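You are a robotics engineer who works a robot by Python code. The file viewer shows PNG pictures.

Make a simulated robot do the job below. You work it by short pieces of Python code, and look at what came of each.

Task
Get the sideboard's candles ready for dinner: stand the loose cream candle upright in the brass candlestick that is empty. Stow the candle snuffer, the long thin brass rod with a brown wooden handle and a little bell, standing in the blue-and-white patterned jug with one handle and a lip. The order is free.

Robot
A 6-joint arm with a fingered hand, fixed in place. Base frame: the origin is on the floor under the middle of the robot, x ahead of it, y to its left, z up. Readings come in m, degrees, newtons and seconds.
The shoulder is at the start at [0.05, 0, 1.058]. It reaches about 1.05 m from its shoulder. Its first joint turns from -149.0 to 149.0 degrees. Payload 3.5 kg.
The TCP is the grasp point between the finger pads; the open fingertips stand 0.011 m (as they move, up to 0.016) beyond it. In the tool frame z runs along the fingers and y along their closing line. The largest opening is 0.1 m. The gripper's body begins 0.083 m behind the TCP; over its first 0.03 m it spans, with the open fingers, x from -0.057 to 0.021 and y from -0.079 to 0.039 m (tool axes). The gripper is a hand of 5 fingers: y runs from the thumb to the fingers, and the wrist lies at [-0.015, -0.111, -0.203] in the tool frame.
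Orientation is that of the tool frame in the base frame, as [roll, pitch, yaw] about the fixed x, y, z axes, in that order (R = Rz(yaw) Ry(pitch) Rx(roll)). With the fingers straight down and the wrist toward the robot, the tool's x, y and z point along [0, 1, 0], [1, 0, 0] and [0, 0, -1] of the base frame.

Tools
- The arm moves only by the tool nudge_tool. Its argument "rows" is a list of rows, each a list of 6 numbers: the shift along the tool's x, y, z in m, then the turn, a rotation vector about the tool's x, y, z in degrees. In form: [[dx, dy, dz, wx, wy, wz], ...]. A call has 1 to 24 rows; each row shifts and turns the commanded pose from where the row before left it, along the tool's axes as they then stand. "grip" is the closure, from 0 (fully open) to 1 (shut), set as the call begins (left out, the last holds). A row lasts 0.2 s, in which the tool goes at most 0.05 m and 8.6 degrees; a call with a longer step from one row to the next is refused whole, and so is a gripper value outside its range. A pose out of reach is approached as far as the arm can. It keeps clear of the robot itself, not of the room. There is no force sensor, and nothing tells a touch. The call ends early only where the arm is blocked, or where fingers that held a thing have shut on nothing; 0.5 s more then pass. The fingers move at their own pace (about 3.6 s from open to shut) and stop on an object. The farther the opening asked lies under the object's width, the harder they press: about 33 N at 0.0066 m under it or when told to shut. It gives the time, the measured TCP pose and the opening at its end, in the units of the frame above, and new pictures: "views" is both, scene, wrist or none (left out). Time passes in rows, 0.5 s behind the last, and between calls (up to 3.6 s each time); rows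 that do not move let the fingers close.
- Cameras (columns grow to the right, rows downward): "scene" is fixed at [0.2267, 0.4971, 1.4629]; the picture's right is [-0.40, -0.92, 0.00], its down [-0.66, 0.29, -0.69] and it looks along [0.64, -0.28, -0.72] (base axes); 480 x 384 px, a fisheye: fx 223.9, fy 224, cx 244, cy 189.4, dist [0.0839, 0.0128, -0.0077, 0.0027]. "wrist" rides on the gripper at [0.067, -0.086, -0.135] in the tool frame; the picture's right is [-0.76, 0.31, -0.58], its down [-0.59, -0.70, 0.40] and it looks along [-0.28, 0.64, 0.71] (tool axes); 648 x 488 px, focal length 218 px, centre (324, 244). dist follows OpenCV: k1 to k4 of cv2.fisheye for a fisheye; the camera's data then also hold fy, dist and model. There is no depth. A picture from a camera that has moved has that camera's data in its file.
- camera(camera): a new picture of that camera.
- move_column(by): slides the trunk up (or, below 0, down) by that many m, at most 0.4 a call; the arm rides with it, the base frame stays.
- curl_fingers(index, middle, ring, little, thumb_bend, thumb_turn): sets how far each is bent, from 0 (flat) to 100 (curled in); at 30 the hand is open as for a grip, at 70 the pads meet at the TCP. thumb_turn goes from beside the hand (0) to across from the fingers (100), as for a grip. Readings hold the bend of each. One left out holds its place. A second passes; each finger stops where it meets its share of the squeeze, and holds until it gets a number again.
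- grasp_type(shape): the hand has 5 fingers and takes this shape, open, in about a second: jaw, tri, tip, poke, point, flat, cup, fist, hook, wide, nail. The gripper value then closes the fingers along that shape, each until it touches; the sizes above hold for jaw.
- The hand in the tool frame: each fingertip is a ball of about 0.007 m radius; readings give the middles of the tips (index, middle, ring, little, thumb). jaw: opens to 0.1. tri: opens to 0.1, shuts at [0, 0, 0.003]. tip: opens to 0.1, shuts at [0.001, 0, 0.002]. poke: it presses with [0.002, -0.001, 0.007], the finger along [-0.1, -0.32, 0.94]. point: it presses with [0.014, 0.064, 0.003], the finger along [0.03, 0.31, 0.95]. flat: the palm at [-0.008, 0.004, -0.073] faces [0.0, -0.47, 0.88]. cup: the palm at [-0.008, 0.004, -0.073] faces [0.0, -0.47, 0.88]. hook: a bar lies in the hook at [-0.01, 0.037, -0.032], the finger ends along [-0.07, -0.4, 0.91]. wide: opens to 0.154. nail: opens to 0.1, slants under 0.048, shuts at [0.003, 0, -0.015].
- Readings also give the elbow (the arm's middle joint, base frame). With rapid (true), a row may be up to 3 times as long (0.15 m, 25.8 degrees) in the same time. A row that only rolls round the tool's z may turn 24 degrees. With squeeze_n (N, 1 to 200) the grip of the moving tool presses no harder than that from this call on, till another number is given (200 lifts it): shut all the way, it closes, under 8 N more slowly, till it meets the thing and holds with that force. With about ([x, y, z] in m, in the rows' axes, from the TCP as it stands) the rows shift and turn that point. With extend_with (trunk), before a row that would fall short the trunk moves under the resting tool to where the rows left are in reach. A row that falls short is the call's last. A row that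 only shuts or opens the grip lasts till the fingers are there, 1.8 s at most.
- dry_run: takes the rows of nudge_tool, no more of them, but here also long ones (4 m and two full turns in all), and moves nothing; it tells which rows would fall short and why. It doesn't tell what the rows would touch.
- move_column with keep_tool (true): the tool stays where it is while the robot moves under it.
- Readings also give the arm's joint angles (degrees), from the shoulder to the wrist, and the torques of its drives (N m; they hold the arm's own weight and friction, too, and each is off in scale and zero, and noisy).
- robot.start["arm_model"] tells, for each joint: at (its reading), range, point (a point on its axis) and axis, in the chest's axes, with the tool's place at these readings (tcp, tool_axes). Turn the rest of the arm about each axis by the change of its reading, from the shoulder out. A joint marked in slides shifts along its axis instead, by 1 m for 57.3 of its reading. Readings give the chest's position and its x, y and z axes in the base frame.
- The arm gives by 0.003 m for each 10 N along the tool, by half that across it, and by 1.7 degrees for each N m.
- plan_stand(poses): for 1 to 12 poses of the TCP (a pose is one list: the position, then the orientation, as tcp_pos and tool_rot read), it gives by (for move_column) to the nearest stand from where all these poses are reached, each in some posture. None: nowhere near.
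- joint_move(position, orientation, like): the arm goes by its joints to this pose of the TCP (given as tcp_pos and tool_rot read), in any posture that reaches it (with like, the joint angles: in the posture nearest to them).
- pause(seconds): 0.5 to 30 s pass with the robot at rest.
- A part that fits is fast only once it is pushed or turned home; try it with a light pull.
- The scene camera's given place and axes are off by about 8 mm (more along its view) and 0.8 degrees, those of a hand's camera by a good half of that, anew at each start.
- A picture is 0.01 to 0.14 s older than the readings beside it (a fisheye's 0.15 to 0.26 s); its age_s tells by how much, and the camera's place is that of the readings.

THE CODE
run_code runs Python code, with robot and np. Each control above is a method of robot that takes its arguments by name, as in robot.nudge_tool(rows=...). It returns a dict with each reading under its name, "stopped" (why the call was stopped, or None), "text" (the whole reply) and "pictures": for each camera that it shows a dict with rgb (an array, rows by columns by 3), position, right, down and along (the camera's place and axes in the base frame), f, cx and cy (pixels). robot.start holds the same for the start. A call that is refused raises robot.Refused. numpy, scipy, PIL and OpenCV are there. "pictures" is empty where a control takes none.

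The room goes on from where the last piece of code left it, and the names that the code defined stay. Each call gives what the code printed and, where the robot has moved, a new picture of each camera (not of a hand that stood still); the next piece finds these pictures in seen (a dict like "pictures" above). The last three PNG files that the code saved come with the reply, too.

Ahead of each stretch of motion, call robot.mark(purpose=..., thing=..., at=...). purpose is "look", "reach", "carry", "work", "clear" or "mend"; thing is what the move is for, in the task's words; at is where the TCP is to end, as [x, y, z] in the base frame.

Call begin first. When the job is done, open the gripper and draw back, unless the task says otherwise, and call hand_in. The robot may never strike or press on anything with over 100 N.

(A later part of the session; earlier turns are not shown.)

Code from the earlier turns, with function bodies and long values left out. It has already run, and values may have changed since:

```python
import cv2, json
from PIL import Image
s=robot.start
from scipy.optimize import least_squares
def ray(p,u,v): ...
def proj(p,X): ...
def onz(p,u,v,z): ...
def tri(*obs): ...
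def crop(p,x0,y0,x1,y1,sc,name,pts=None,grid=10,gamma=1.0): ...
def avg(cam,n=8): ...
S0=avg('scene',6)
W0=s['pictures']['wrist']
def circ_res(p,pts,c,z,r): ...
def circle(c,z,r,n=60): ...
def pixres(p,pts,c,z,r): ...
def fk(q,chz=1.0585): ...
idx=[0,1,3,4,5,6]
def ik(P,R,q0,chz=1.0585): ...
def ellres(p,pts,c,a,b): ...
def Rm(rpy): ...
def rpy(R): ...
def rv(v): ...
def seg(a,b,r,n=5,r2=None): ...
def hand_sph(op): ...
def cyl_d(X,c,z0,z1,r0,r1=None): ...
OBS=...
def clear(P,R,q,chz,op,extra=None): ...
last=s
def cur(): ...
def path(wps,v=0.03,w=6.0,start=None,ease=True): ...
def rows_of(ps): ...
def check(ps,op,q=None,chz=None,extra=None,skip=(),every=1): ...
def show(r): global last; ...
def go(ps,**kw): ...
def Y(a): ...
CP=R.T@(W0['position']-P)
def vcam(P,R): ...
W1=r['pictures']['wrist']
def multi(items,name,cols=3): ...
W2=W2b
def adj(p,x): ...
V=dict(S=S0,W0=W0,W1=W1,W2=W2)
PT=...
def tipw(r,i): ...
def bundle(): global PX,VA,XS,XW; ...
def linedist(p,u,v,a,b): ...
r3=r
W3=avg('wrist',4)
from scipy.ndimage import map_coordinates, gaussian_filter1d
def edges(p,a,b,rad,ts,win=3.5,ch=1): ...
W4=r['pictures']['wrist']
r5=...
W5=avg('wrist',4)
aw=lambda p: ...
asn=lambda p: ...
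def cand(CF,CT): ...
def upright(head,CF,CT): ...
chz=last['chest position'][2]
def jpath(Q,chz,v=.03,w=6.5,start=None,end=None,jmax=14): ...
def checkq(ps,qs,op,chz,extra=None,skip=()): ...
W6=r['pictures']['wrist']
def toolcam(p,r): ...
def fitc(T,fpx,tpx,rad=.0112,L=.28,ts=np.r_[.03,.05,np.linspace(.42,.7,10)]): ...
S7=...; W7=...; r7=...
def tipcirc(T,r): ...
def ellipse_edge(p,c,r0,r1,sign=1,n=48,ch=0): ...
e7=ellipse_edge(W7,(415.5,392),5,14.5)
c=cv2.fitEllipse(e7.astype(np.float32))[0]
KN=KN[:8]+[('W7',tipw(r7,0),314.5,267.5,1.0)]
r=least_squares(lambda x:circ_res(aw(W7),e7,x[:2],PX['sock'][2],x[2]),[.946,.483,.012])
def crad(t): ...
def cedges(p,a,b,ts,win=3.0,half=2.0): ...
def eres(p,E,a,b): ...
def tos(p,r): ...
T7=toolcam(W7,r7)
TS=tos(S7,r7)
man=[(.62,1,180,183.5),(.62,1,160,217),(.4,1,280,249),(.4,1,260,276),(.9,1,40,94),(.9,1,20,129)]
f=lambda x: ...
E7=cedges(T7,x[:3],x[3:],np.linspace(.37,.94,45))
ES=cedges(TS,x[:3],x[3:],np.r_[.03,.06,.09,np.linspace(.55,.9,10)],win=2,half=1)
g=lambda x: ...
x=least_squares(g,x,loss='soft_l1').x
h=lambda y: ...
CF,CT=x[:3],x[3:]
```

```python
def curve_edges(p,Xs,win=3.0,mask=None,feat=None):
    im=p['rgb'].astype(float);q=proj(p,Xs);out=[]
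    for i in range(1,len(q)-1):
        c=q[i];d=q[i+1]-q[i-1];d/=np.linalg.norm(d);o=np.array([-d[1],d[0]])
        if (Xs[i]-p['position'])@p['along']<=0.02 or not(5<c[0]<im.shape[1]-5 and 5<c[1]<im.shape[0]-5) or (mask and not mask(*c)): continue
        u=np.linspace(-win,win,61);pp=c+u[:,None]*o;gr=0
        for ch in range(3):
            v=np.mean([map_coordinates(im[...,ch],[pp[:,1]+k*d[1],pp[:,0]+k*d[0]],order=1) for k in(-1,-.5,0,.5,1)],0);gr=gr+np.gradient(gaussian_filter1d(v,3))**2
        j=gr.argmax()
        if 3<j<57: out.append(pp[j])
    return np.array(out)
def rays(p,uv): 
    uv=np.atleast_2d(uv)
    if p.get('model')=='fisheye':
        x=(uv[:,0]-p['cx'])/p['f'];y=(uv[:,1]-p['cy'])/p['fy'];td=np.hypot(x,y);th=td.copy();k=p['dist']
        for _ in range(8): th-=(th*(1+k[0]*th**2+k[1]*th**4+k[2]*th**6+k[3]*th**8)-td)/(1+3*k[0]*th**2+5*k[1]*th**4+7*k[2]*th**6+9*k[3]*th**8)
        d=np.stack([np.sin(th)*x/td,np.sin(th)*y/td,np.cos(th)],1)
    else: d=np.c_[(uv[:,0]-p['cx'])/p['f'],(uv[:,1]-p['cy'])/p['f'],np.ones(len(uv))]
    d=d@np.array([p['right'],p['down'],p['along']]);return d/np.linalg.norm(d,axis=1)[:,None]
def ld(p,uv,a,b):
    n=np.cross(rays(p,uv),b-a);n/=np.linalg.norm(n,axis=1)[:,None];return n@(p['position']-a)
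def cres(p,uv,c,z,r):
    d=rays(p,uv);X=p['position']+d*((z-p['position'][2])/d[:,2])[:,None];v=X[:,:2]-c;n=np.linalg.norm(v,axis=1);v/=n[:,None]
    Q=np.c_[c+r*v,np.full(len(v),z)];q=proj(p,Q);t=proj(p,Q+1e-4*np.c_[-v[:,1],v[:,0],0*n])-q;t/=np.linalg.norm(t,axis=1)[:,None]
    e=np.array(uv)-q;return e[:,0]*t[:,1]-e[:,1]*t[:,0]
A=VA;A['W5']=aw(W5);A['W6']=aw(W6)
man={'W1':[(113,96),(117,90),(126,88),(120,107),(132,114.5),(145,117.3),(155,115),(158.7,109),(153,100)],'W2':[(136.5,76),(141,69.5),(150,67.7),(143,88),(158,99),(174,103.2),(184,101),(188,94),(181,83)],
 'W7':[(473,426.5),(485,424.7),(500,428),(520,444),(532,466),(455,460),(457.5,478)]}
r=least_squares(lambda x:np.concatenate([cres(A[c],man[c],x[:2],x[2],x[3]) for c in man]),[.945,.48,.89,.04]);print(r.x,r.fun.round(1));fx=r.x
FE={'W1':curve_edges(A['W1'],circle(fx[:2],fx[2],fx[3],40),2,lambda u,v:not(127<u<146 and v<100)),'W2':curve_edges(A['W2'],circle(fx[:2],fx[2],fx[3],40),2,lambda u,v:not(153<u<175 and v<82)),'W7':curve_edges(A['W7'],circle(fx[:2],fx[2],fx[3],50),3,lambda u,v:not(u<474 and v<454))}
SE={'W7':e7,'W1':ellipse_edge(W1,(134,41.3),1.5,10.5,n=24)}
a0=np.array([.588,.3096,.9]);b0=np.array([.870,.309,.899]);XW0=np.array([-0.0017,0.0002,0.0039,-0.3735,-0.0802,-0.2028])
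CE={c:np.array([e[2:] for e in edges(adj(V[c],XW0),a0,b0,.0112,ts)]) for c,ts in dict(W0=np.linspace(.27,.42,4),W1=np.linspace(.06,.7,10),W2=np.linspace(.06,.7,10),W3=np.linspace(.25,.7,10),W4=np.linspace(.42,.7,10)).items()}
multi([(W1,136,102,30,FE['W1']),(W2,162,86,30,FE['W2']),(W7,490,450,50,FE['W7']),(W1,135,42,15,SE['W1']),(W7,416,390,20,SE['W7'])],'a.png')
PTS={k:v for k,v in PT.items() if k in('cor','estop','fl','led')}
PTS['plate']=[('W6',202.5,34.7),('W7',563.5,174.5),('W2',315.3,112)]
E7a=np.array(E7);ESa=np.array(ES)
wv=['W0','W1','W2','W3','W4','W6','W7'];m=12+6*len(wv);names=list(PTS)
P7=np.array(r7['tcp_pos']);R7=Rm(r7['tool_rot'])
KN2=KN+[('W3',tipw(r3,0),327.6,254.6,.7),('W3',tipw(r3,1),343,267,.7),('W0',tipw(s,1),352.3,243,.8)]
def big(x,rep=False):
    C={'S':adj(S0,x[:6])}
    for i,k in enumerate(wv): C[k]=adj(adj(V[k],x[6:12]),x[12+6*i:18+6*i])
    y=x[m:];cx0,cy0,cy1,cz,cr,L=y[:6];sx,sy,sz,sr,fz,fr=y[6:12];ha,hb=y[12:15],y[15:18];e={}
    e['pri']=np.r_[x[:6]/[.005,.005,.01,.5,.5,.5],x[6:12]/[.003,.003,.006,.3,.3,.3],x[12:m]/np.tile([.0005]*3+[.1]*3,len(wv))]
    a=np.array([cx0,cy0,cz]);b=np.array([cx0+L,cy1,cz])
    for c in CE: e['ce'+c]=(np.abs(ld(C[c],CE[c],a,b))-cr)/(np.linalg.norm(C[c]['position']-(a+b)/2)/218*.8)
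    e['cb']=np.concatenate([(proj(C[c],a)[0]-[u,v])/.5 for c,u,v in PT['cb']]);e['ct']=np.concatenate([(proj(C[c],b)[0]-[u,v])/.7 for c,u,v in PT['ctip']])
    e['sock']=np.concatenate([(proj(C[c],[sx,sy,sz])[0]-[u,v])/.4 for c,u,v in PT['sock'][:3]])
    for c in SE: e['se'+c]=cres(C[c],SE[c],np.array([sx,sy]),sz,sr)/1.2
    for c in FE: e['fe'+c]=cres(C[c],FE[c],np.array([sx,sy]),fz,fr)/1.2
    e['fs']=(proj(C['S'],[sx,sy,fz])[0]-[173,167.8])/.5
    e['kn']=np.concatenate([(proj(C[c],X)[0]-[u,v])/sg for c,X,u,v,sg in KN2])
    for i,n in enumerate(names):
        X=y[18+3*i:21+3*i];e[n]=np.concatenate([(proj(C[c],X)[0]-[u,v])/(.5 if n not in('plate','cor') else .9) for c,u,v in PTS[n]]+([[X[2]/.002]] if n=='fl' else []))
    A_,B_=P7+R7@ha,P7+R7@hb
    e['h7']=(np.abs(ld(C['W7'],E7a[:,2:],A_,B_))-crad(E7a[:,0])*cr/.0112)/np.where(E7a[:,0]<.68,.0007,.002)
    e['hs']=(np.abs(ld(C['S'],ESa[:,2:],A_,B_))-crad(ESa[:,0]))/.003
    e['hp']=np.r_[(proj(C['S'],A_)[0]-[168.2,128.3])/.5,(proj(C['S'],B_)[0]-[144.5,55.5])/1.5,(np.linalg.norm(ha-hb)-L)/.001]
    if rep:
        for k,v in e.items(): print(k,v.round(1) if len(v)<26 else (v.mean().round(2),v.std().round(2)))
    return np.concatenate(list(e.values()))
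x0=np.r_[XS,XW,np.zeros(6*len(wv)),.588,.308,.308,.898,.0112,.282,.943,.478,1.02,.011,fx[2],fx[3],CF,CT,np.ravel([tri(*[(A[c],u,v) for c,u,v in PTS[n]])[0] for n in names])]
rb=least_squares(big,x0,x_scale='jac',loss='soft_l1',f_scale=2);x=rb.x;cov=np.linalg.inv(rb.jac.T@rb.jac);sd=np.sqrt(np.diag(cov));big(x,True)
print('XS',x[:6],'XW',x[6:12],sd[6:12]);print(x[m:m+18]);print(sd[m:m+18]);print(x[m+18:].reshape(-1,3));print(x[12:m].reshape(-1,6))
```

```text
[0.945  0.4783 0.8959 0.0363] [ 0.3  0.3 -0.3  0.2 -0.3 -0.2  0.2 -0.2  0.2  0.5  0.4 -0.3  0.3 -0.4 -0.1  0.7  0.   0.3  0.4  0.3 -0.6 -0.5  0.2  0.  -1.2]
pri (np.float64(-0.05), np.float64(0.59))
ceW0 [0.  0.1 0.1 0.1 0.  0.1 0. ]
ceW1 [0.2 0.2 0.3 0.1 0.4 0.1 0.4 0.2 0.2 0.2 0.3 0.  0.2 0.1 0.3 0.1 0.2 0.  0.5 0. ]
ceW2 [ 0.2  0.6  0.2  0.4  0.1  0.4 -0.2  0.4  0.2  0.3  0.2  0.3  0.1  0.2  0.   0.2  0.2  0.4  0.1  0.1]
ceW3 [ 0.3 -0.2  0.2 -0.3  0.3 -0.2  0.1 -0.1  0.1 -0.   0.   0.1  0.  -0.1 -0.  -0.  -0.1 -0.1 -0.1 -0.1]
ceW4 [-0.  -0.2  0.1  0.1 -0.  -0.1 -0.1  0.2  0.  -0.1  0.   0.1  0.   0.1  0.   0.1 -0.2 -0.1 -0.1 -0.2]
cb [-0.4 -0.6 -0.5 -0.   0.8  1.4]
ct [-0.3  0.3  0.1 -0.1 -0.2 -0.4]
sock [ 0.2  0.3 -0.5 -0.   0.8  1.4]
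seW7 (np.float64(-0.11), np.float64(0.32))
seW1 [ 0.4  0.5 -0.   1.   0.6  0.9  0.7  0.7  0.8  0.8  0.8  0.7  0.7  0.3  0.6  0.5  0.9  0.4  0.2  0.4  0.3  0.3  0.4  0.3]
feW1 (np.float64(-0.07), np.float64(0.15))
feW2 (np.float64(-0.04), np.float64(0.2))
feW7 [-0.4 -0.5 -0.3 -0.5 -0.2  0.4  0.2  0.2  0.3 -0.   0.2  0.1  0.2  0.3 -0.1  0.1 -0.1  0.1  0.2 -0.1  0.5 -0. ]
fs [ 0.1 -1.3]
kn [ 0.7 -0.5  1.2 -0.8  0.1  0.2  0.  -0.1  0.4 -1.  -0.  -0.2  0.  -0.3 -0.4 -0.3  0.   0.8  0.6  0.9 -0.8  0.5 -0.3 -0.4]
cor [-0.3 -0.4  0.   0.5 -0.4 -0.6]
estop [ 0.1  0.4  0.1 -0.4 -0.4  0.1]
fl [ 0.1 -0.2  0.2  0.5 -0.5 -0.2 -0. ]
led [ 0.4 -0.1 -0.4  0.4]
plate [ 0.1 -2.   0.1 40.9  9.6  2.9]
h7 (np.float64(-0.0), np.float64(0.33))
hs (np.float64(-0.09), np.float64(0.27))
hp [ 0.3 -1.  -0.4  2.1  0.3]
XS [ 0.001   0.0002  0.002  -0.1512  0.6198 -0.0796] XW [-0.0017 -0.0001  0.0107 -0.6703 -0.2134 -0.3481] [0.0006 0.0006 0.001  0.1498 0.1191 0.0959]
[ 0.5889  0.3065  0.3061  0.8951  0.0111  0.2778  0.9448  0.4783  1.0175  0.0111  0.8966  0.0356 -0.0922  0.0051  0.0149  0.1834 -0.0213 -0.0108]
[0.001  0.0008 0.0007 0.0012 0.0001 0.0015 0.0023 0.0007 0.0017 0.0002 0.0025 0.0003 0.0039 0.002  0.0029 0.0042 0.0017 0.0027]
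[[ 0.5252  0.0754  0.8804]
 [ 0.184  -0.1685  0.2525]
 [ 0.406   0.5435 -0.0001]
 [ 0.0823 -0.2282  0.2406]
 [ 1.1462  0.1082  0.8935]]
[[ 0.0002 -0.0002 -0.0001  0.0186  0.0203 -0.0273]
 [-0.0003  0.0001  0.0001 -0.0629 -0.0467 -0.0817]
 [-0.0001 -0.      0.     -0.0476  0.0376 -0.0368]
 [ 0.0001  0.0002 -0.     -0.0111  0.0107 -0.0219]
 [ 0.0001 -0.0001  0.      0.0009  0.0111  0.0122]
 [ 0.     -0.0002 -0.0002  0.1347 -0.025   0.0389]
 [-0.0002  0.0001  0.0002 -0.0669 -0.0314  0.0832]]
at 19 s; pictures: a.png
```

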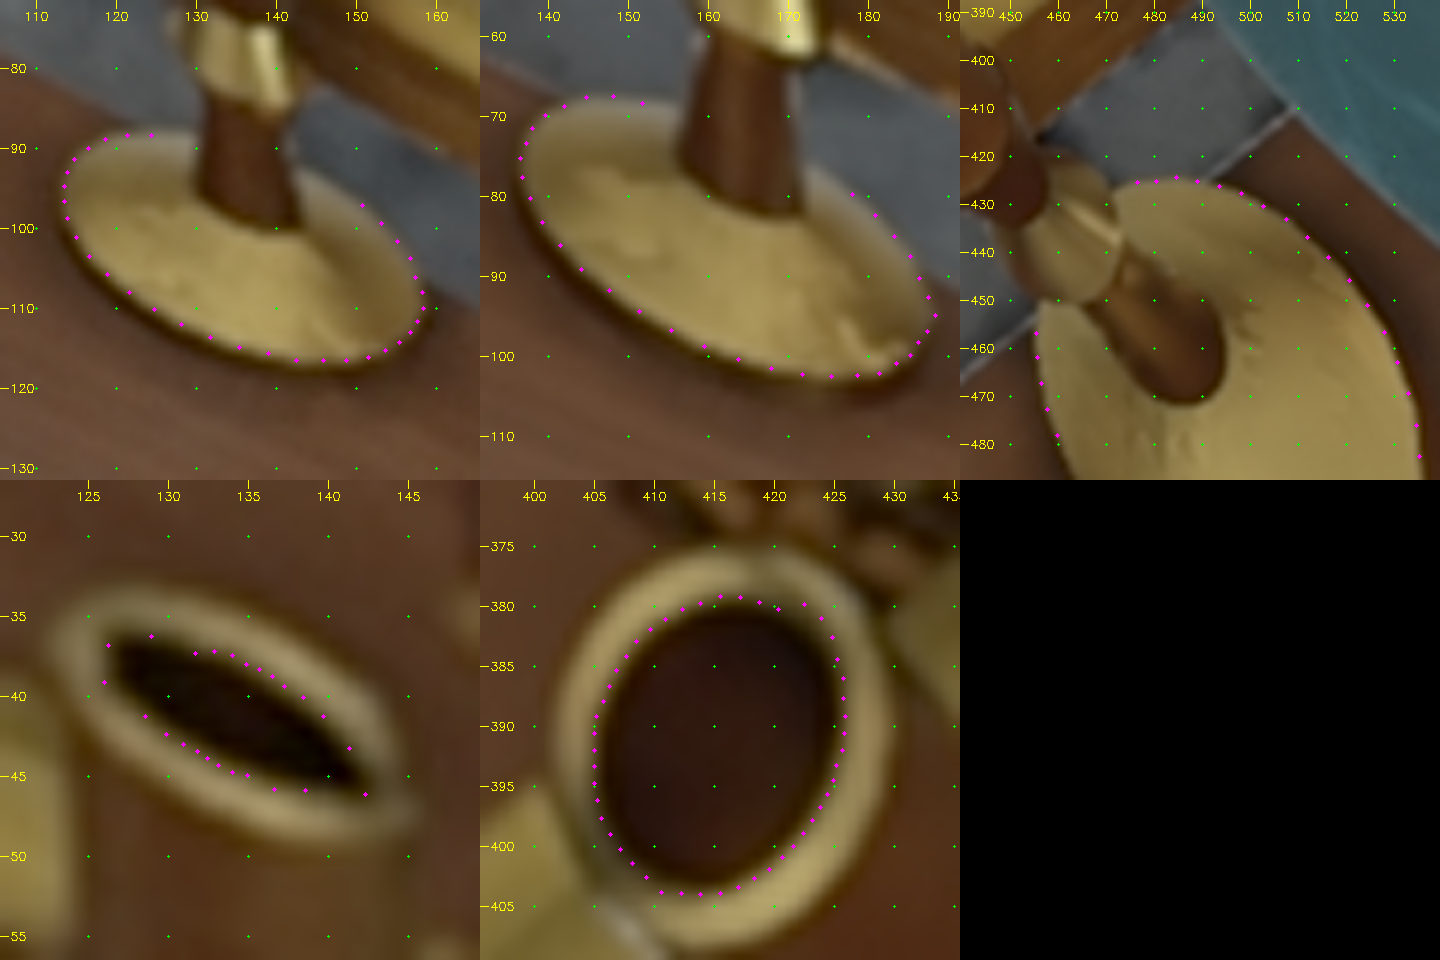

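```python
PTS['plate']=[('W7',563.5,174.5),('W2',336.3,78.7)]
x0=x.copy();x0[-3:]=tri(*[(A[c],u,v) for c,u,v in PTS['plate']])[0]
rb=least_squares(big,x0,x_scale='jac',loss='soft_l1',f_scale=2);x=rb.x;XB=x.copy()
print('XS',x[:6],'XW',x[6:12]);print(x[m:m+18]);print(x[-3:],rb.cost)
XS,XW=x[:6].copy(),x[6:12].copy();CF,CT=x[m+12:m+15].copy(),x[m+15:m+18].copy();SOCK=x[m+6:m+9].copy();CL=x[m+5];CZ=x[m+3];Z=CZ-.011
a0=np.array([x[m],x[m+1],CZ]);b0=np.array([x[m]+CL,x[m+2],CZ])
b5=onz(aw(W5),125.7,76,CZ);a5=onz(aw(W5),396.5,371,CZ);print(np.linalg.norm(a5-b5),CL)
from scipy.ndimage import gaussian_filter
def unwrap(p,a,b,ts=np.linspace(.3,1.0,700),ph=np.radians(np.linspace(-70,70,70)),roll=0):
    ax=(b-a)/np.linalg.norm(b-a);u=p['position']-a;u-=ax*(ax@u);u/=np.linalg.norm(u);v=np.cross(ax,u)
    X=a+(b-a)*ts[None,:,None]+crad(ts)[None,:,None]*(np.cos(ph+roll)[:,None,None]*u+np.sin(ph+roll)[:,None,None]*v)
    q=proj(p,X.reshape(-1,3));return map_coordinates(p['rgb'].astype(float).mean(2),[q[:,1],q[:,0]],order=1).reshape(len(ph),len(ts))
T7=toolcam(W7,r7)
U=[unwrap(aw(W3),a0,b0),unwrap(aw(W4),a0,b0),unwrap(aw(W5),a5,b5),unwrap(T7,CF,CT)]
hp=lambda u:(gaussian_filter(u,1.5)+1)/(gaussian_filter(u,(1.5,25))+1)-1
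Image.fromarray(cv2.resize((128+np.vstack([hp(u) for u in U])*3000).clip(0,255).astype(np.uint8),None,fx=2,fy=2)).save('a.png')
```

```text
XS [ 0.001   0.0005  0.0021 -0.1289  0.6295 -0.1481] XW [-0.0016 -0.0001  0.0117 -0.6976 -0.2178 -0.4482]
[ 0.5894  0.3057  0.3057  0.894   0.0112  0.2771  0.9473  0.4785  1.0154  0.0112  0.8937  0.0359 -0.0936  0.006   0.0159  0.1814 -0.0209 -0.0098]
[1.0074 0.2031 1.0416] 34.17287637999044
0.28028902937250944 0.27711498991879824
at 19 s; pictures: a.png
```

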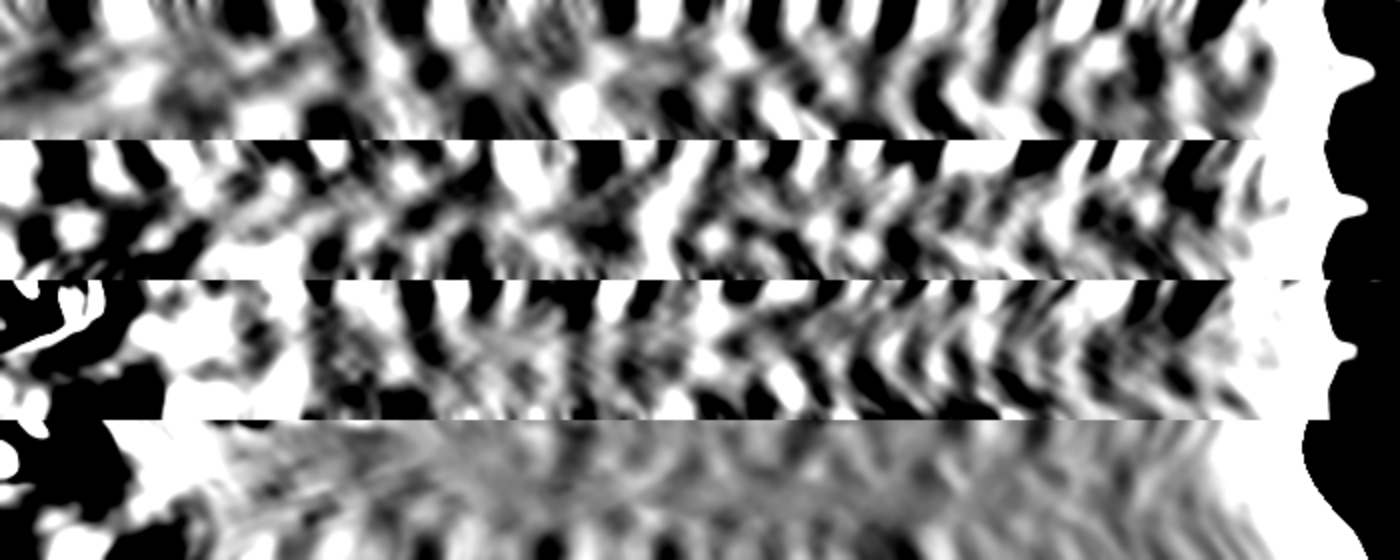

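```python
def tr(p,uv,a,b):
    d=rays(p,uv);ax=(b-a);L=np.linalg.norm(ax);ax=ax/L;w=p['position']-a;c=d@ax
    s_=((w@ax)-c*(d@w))/(1-c*c);return s_/L,np.abs(ld(p,uv,a,b))
import matplotlib;matplotlib.use('Agg')
```

```text
Traceback (most recent call last):
  File "code27", line 5, in <module>
    import matplotlib;matplotlib.use('Agg')
    ^^^^^^^^^^^^^^^^^
ModuleNotFoundError: No module named 'matplotlib'
at 19 s; pictures: none, as the robot has not moved
```

```python
for nm,p,a,b,sh in (('W3',aw(W3),a0,b0,(74.5,116)),('W4',aw(W4),a0,b0,None),('W7',T7,CF,CT,(3,70))):
    E=np.array(cedges(p,a,b,np.linspace(.42,.955,40)));t,rr=tr(p,E[:,2:],a,b)
    ts=np.unique(E[:,0]);print(nm,[(round(float(k),2),round(float(rr[E[:,0]==k].sum()*1000),1)) for k in ts if (E[:,0]==k).sum()==2])
    if sh: print('shoulder',tr(p,[sh],a,b))
STK=SOCK[:2].copy();OBS['stick']=lambda X:np.minimum(cyl_d(X,STK,Z,SOCK[2],.016),cyl_d(X,STK,Z,Z+.015,.038))
for head in (24,21,18):
  for dz in (.015,-.035):
    R=upright(head,CF,CT);P=SOCK+[0,0,dz]-R@CF
    q=ik(P,R,last['joint angles'],chz);print(head,dz,P,q[idx].round(1),[c for c in clear(P,R,q,chz,.02)][:4])
```

```text
W3 [(0.42, 22.4), (0.43, 22.3), (0.45, 22.3), (0.46, 22.2), (0.47, 22.4), (0.49, 22.3), (0.5, 22.4), (0.52, 22.4), (0.53, 22.4), (0.54, 22.2), (0.56, 22.4), (0.57, 22.4), (0.58, 22.3), (0.6, 22.4), (0.61, 22.4), (0.63, 22.3), (0.64, 22.3), (0.65, 22.2), (0.67, 22.2), (0.68, 22.2), (0.69, 22.2), (0.71, 22.2), (0.72, 22.3), (0.74, 22.1), (0.75, 21.7), (0.76, 21.4), (0.78, 21.0), (0.79, 20.7), (0.8, 20.5), (0.82, 20.0), (0.83, 19.8), (0.85, 19.4), (0.86, 19.1), (0.87, 18.9), (0.89, 18.5), (0.9, 18.1), (0.91, 17.8), (0.93, 17.4), (0.94, 17.2), (0.95, 16.8)]
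shoulder (array([0.9684]), array([0.0088]))
W4 [(0.42, 22.2), (0.43, 22.2), (0.45, 22.3), (0.46, 22.3), (0.47, 22.3), (0.49, 22.2), (0.5, 22.3), (0.52, 22.3), (0.53, 22.3), (0.54, 22.3), (0.56, 22.4), (0.57, 22.4), (0.58, 22.2), (0.6, 22.3), (0.61, 22.3), (0.63, 22.3), (0.64, 22.3), (0.65, 22.3), (0.67, 22.3), (0.68, 22.2), (0.69, 22.2), (0.71, 22.2), (0.72, 22.2), (0.74, 22.1), (0.75, 21.7), (0.76, 21.3), (0.78, 21.0), (0.79, 20.8), (0.8, 20.4), (0.82, 20.1), (0.83, 19.7), (0.85, 19.4), (0.86, 19.0), (0.87, 18.8), (0.89, 18.4), (0.9, 18.1), (0.91, 17.7), (0.93, 17.4), (0.94, 17.0), (0.95, 16.7)]
W7 [(0.42, 22.6), (0.43, 22.5), (0.45, 24.2), (0.46, 22.3), (0.47, 22.2), (0.49, 22.2), (0.5, 22.3), (0.52, 22.3), (0.53, 22.3), (0.54, 22.3), (0.56, 22.3), (0.57, 21.7), (0.58, 21.7), (0.6, 21.5), (0.61, 22.2), (0.63, 21.5), (0.64, 21.7), (0.65, 21.7), (0.67, 21.8), (0.68, 21.8), (0.69, 21.8), (0.71, 22.0), (0.72, 22.1), (0.74, 22.1), (0.75, 22.1), (0.76, 21.7), (0.78, 21.3), (0.79, 20.7), (0.8, 20.5), (0.82, 20.3), (0.83, 19.7), (0.85, 19.9), (0.86, 19.6), (0.87, 19.5), (0.89, 19.2), (0.9, 18.8), (0.91, 18.5), (0.93, 18.2), (0.94, 17.9)]
shoulder (array([0.9932]), array([0.0084]))
24 0.015 [0.9455 0.4709 1.1252] [-28.9  90.   17.3 120.4  15.1 -28.3] [(0.016, 'boom', 'shade'), (0.02, 'wrist', 'shade'), (0.032, 'fing', 'wall'), (0.058, 'thumb', 'wall')]
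24 -0.035 [0.9455 0.4709 1.0752] [-28.9  86.3  17.4 107.3  13.7 -14.8] [(0.015, 'fing', 'stick'), (0.016, 'boom', 'shade'), (0.031, 'wrist', 'shade'), (0.032, 'fing', 'wall')]
21 0.015 [0.9451 0.471  1.1252] [-29.8  90.   17.3 114.5  18.6 -22.1] [(0.027, 'boom', 'shade'), (0.032, 'fing', 'wall'), (0.032, 'wrist', 'shade'), (0.058, 'thumb', 'wall')]
21 -0.035 [0.9451 0.471  1.0752] [-29.8  86.3  17.4 103.8  17.4 -10.9] [(0.015, 'fing', 'stick'), (0.026, 'boom', 'shade'), (0.032, 'fing', 'wall'), (0.041, 'wrist', 'shade')]
18 0.015 [0.9447 0.4711 1.1252] [-30.7  90.   17.4 110.5  22.2 -17.8] [(0.033, 'fing', 'wall'), (0.038, 'boom', 'shade'), (0.044, 'wrist', 'shade'), (0.057, 'thumb', 'wall')]
18 -0.035 [0.9447 0.4711 1.0752] [-30.7  86.3  17.5 101.6  21.2  -8.3] [(0.015, 'fing', 'stick'), (0.033, 'fing', 'wall'), (0.037, 'boom', 'shade'), (0.052, 'wrist', 'shade')]
at 19 s; pictures: none, as the robot has not moved
```

```python
def crad(t): return np.interp(t,[0,.727,.968,1],[.01115,.01115,.0082,.001])
T7=toolcam(W7,r7);TS=tos(S7,r7)
def g(x,ws=1,wp=1):
    a,b=x[:3],x[3:];t,rr=tr(T7,E7a[:,2:],a,b);t2,r2=tr(TS,ESa[:,2:],a,b)
    return np.r_[(rr-crad(t))/.0005,ws*(r2-crad(t2))/.002,wp*(proj(TS,a)[0]-[168.3,128.7])/.5,wp*(proj(TS,b)[0]-[144.3,56.3])/1,(tr(T7,[(3,70)],a,b)[0]-.968)/.004,(np.linalg.norm(a-b)-.2785)/.0015]
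for ws,wp in((1,1),(1,0),(0,0)):
    r=least_squares(lambda x:g(x,ws,wp),np.r_[CF,CT],loss='soft_l1');print(r.x,g(r.x)[-6:].round(1),(r.x[:3]+(r.x[3:]-r.x[:3])*.32))
    if (ws,wp)==(1,0): xx=r.x
a,b=xx[:3],xx[3:]
def outline(p,a,b,n=25):
    ax=(b-a)/np.linalg.norm(b-a);nn=np.cross(a-p['position'],ax);nn/=np.linalg.norm(nn);u=np.cross(nn,ax);ts=np.r_[np.linspace(0,.968,n),1]
    return proj(p,np.array([a+(b-a)*t+sg*nn*crad(t) for t in ts for sg in(-1,1)]+[a+.01115*(np.cos(k)*u+np.sin(k)*nn) for k in np.linspace(0,6.28,16)]))
multi([(S7,165,122,15,outline(TS,a,b)),(S7,147,60,15,outline(TS,a,b)),(W7,20,90,35,outline(T7,a,b)),(W3,60,125,30,outline(aw(W3),a0,b0)),(S0,248,215,15,outline(asn(S0),a0,b0)),(S0,222,172,15,outline(asn(S0),a0,b0))],'a.png')
```

```text
[-0.0898  0.0068  0.0163  0.1874 -0.0216 -0.0106] [-0.4 -3.8 -0.9  0.8  0.7  1. ] [-0.0011 -0.0022  0.0077]
[-0.0883  0.0075  0.0176  0.1873 -0.0218 -0.011 ] [-1.1 -4.8 -0.8  0.9  0.4  0.1] [-0.0001 -0.0019  0.0085]
[-0.0852  0.0043  0.0118  0.1917 -0.0199 -0.0069] [ 0.2 -4.4 -2.1 -1.  -0.1  0. ] [ 0.0034 -0.0034  0.0058]
at 19 s; pictures: a.png
```

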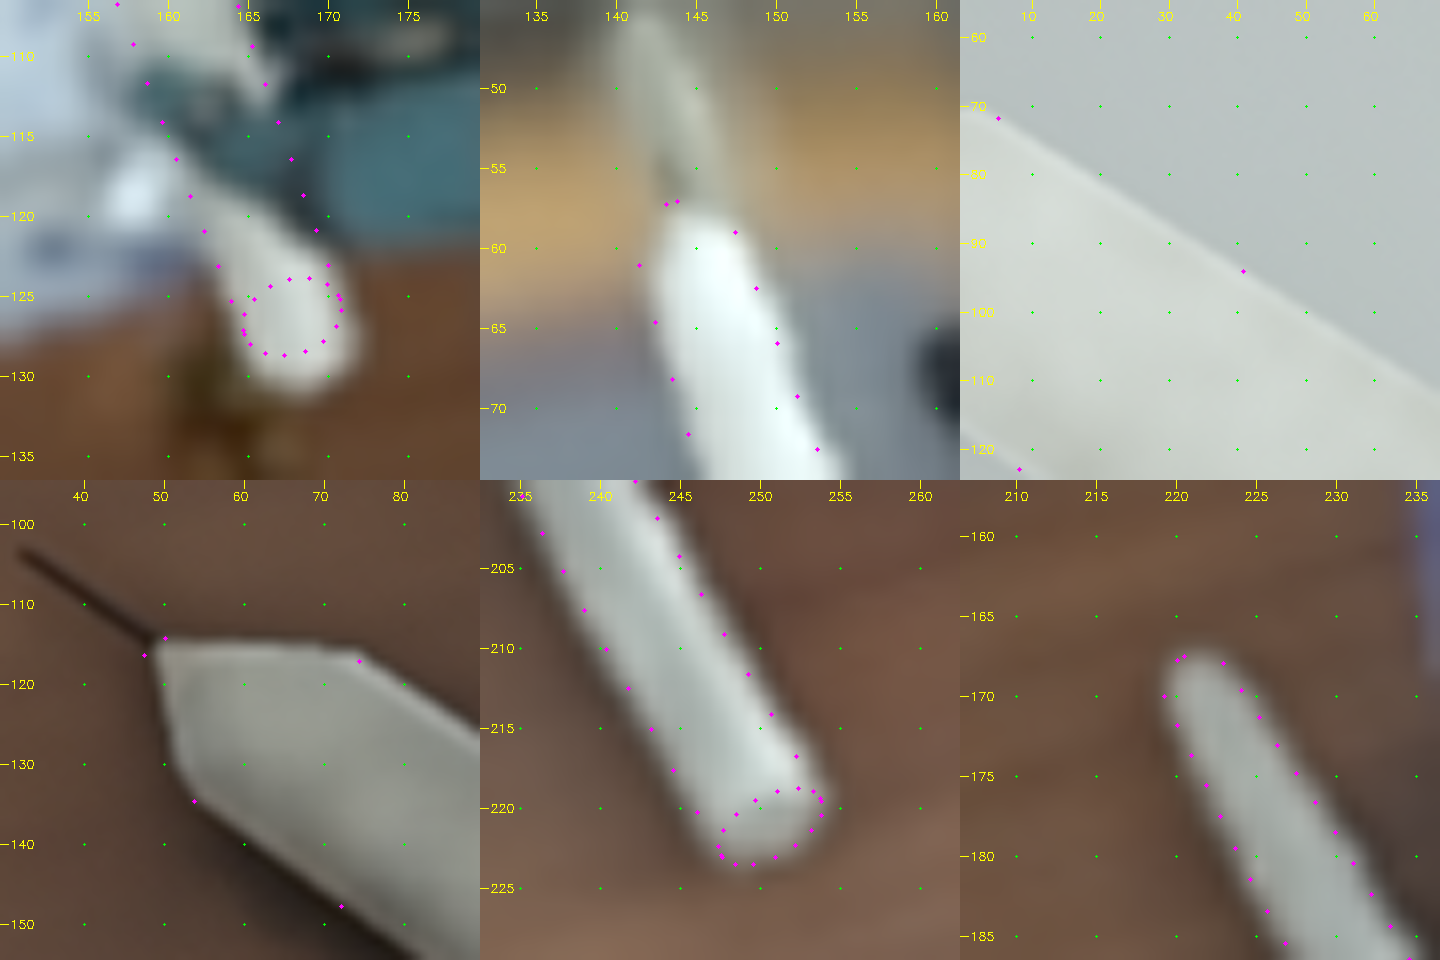

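```python
S7b=avg('scene',4);W7b=avg('wrist',6)
print(np.abs(S7b['rgb']-S7['rgb'])[50:135,140:175].max(),np.abs(W7b['rgb']-W7['rgb']).max(),W7b['position'],W7['position'],W7b['along'],W7['along'])
pp=np.r_[tipcirc(TS,r7)[-14:],proj(TS,np.array(r7['fingertips'])),proj(TS,[CP,T7['position'],[-.015,-.111,-.203]])]
crop(S7b,145,95,215,165,16,'a.png',pts=np.r_[pp,proj(asn(S7),circle(SOCK[:2],SOCK[2],.0148,20))],grid=5,gamma=.7)
```

```text
2.583334 6.4166718 [0.7552 0.4275 1.2014] [0.7552 0.4275 1.2014] [ 0.9899  0.0637 -0.1263] [ 0.9899  0.0637 -0.1263]
at 19 s; pictures: a.png
```

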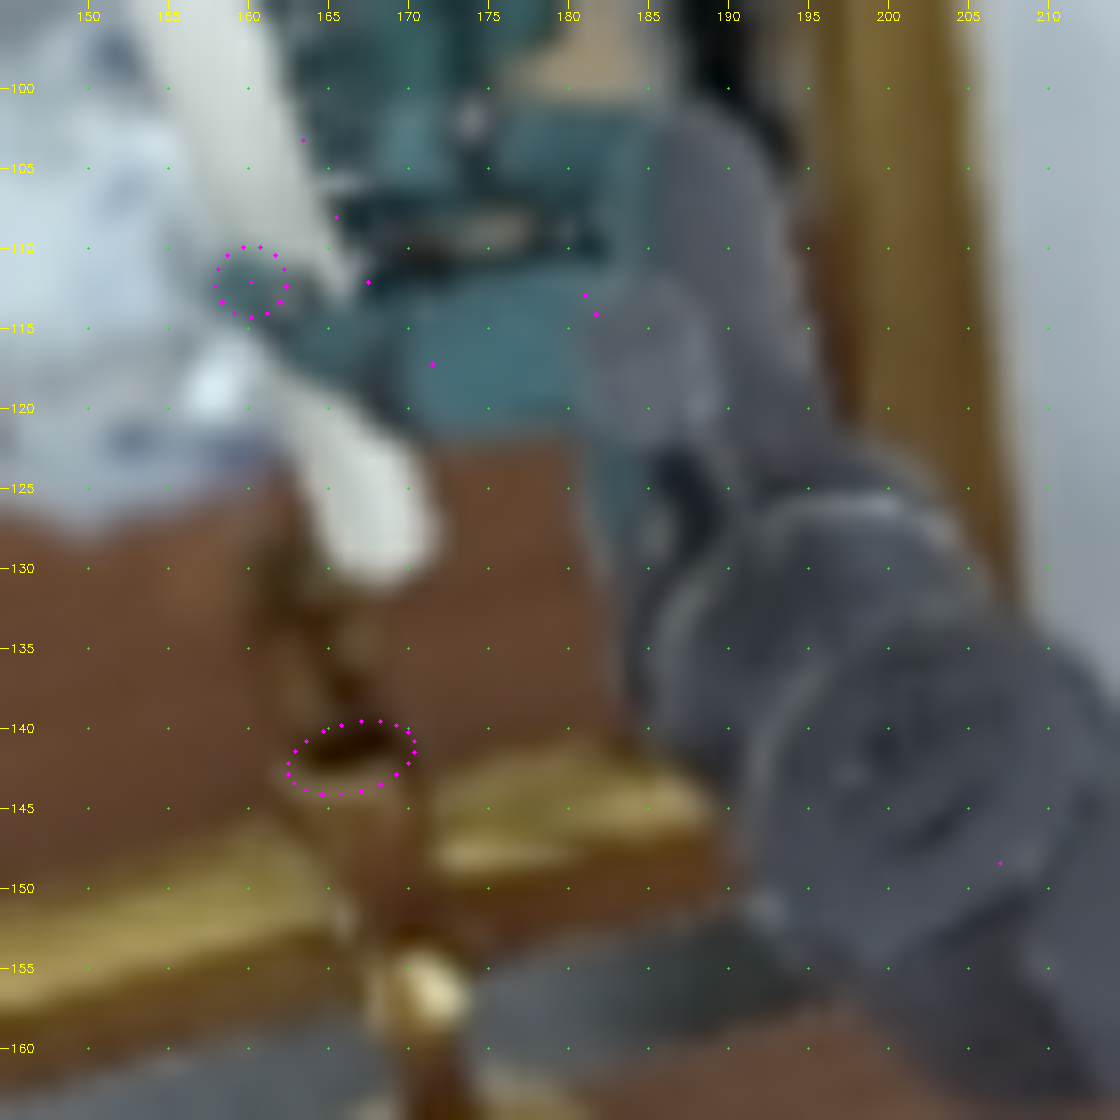

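```python
CF=np.array([-.089,.005,.0135]);CT=np.array([.189,-.0205,-.008])
RF=upright(19,CF,CT);PF=SOCK+[0,0,.02]-RF@CF
ps=path([(PF,RF)],v=.012,w=4)
check(ps,.02,extra=cand(CF,CT))
d=robot.dry_run(rows=rows_of(ps));print(d['text'])
if d['text'].startswith('every'):
    r=go(ps,views='both');r8=r;print(r['fingertips']);W8=avg('wrist',6);S8=avg('scene',4)
    T8=toolcam(W8,r8);TS8=tos(S8,r8)
    crop(W8,0,0,648,488,2,'a.png',grid=0,gamma=.8,pts=np.r_[outline(T8,CF,CT),proj(aw(W8),np.r_[circle(SOCK[:2],SOCK[2],.0148,20),circle(SOCK[:2],XB[m+10],XB[m+11],30)])]);crop(S8,130,55,200,155,12,'b.png',gamma=.8,grid=5,pts=outline(TS8,CF,CT))
```

```text
0 [0.92  0.463 1.158] [-30.5  88.1  16.1  62.1  22.1  18.5]  [(0.035, 'wrist', 'shade'), (0.036, 'boom', 'shade'), (0.041, 'candle', 'wall')]
1 [0.923 0.464 1.155] [-30.5  88.2  16.2  66.3  21.5  15.5]  [(0.035, 'wrist', 'shade'), (0.036, 'boom', 'shade'), (0.041, 'candle', 'stick')]
2 [0.928 0.466 1.148] [-30.6  88.6  16.5  75.2  20.7   9.1]  [(0.034, 'candle', 'stick'), (0.036, 'boom', 'shade'), (0.036, 'wrist', 'shade')]
3 [0.933 0.467 1.142] [-30.6  88.9  16.7  84.6  20.2   2.1]  [(0.026, 'candle', 'stick'), (0.035, 'boom', 'shade'), (0.037, 'wrist', 'shade')]
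4 [0.938 0.469 1.135] [-30.5  89.2  17.   94.2  20.   -5.1]  [(0.019, 'candle', 'stick'), (0.035, 'boom', 'shade'), (0.038, 'wrist', 'shade')]
5 [0.943 0.471 1.129] [-30.4  89.5  17.3 103.8  20.3 -12.3]  [(0.012, 'candle', 'stick'), (0.034, 'boom', 'shade'), (0.035, 'fing', 'wall')]
6 [0.945 0.471 1.125] [-30.4  89.7  17.4 108.5  20.6 -15.7]  [(0.009, 'candle', 'stick'), (0.033, 'fing', 'wall'), (0.034, 'boom', 'shade')]
every row is in reach
fingertips at the last pose, as now bent (base frame): [[0.954, 0.467, 1.136], [0.953, 0.466, 1.115], [0.949, 0.464, 1.098], [0.937, 0.457, 1.083], [0.931, 0.485, 1.124]]
{'stopped': None, 't': 20.3, 'tcp_pos': [0.9424, 0.4721, 1.1268], 'tool_rot': [-131.7, -83.4, -0.5], 'opening': 0.0089, 'bend': [65.0, 68.0, 71.0, 70.0, 63.0, 98.0], 'joint angles': [-30.3, 89.8, 0.0, 17.2, 107.9, 20.4, -15.3], 'joint torques': [0.02, 24.53, -0.11, 0.4, -0.55, -0.37, -0.19], 'chest position': [-0.0009, 0.0018, 1.1398]}
[[0.0073, 0.013, 0.0039], [-0.0102, 0.0102, 0.0036], [-0.0274, 0.0048, -0.0012], [-0.0433, 0.0093, -0.0113], [0.0069, -0.0163, 0.003]]
at 20 s; pictures: scene, wrist, a.png, b.png
```

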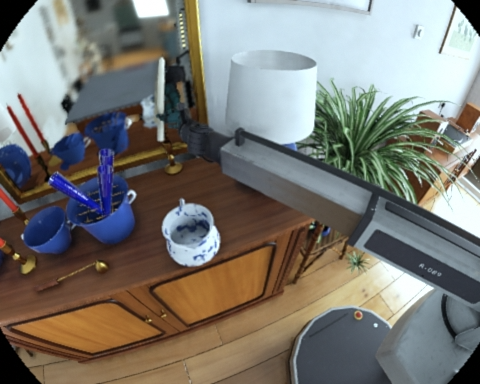

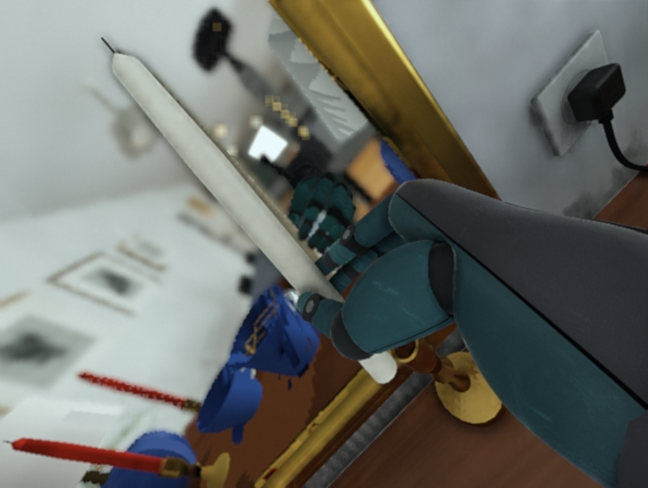

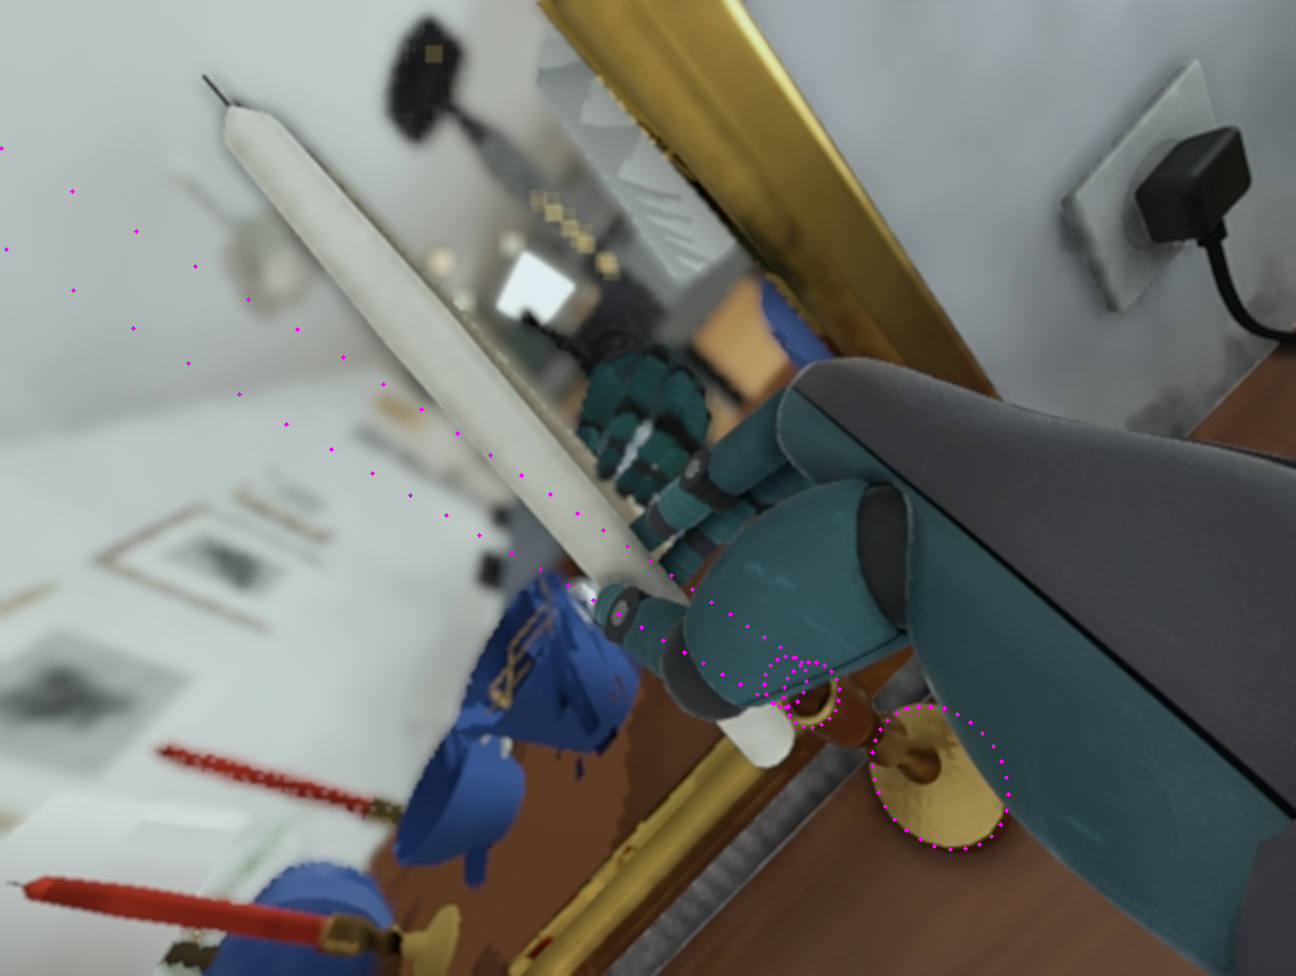

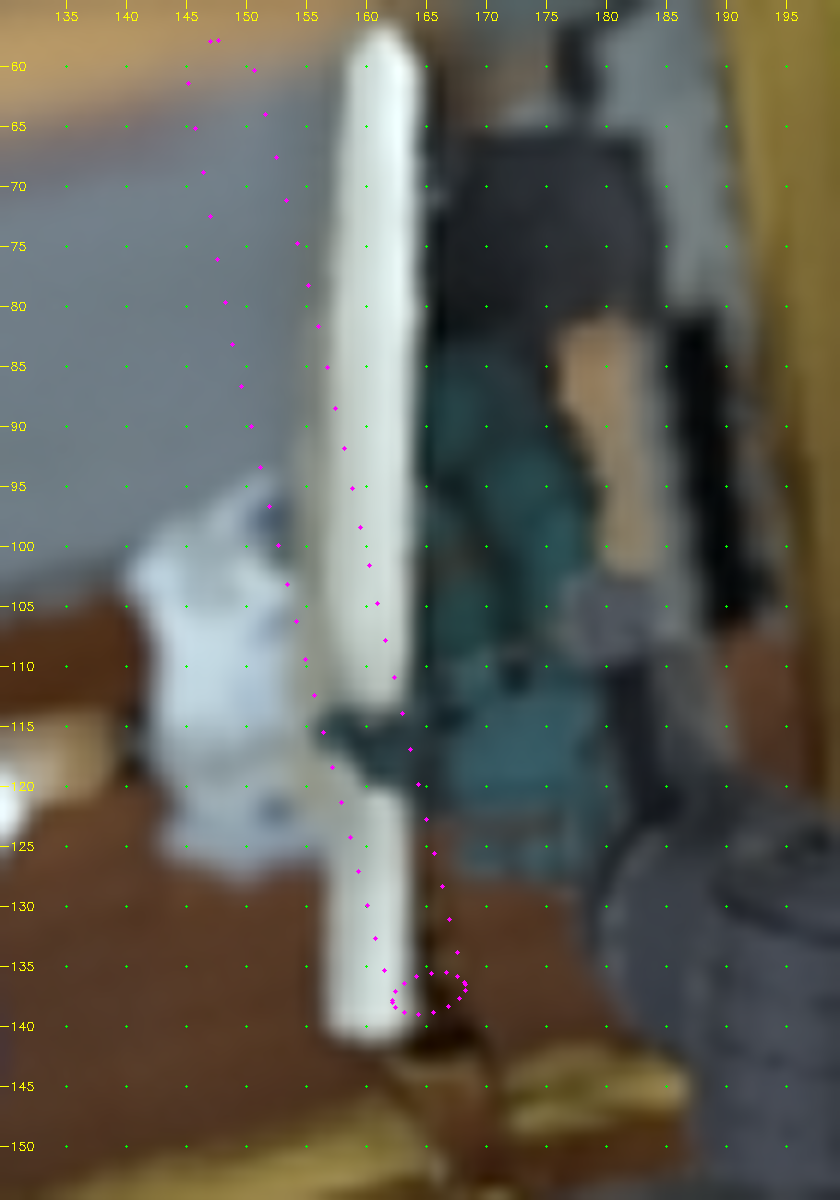

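```python
multi([(W8,120,58,25),(W8,385,368,25),(W8,405,352,25),(W8,328,290,45,tipcirc(T8,r8)),(W8,535,103,20),(W8,595,35,20),(W8,560,150,20),(W8,470,388,45),(W8,12,443,15)],'a.png')
```

```text
at 20 s; pictures: a.png
```

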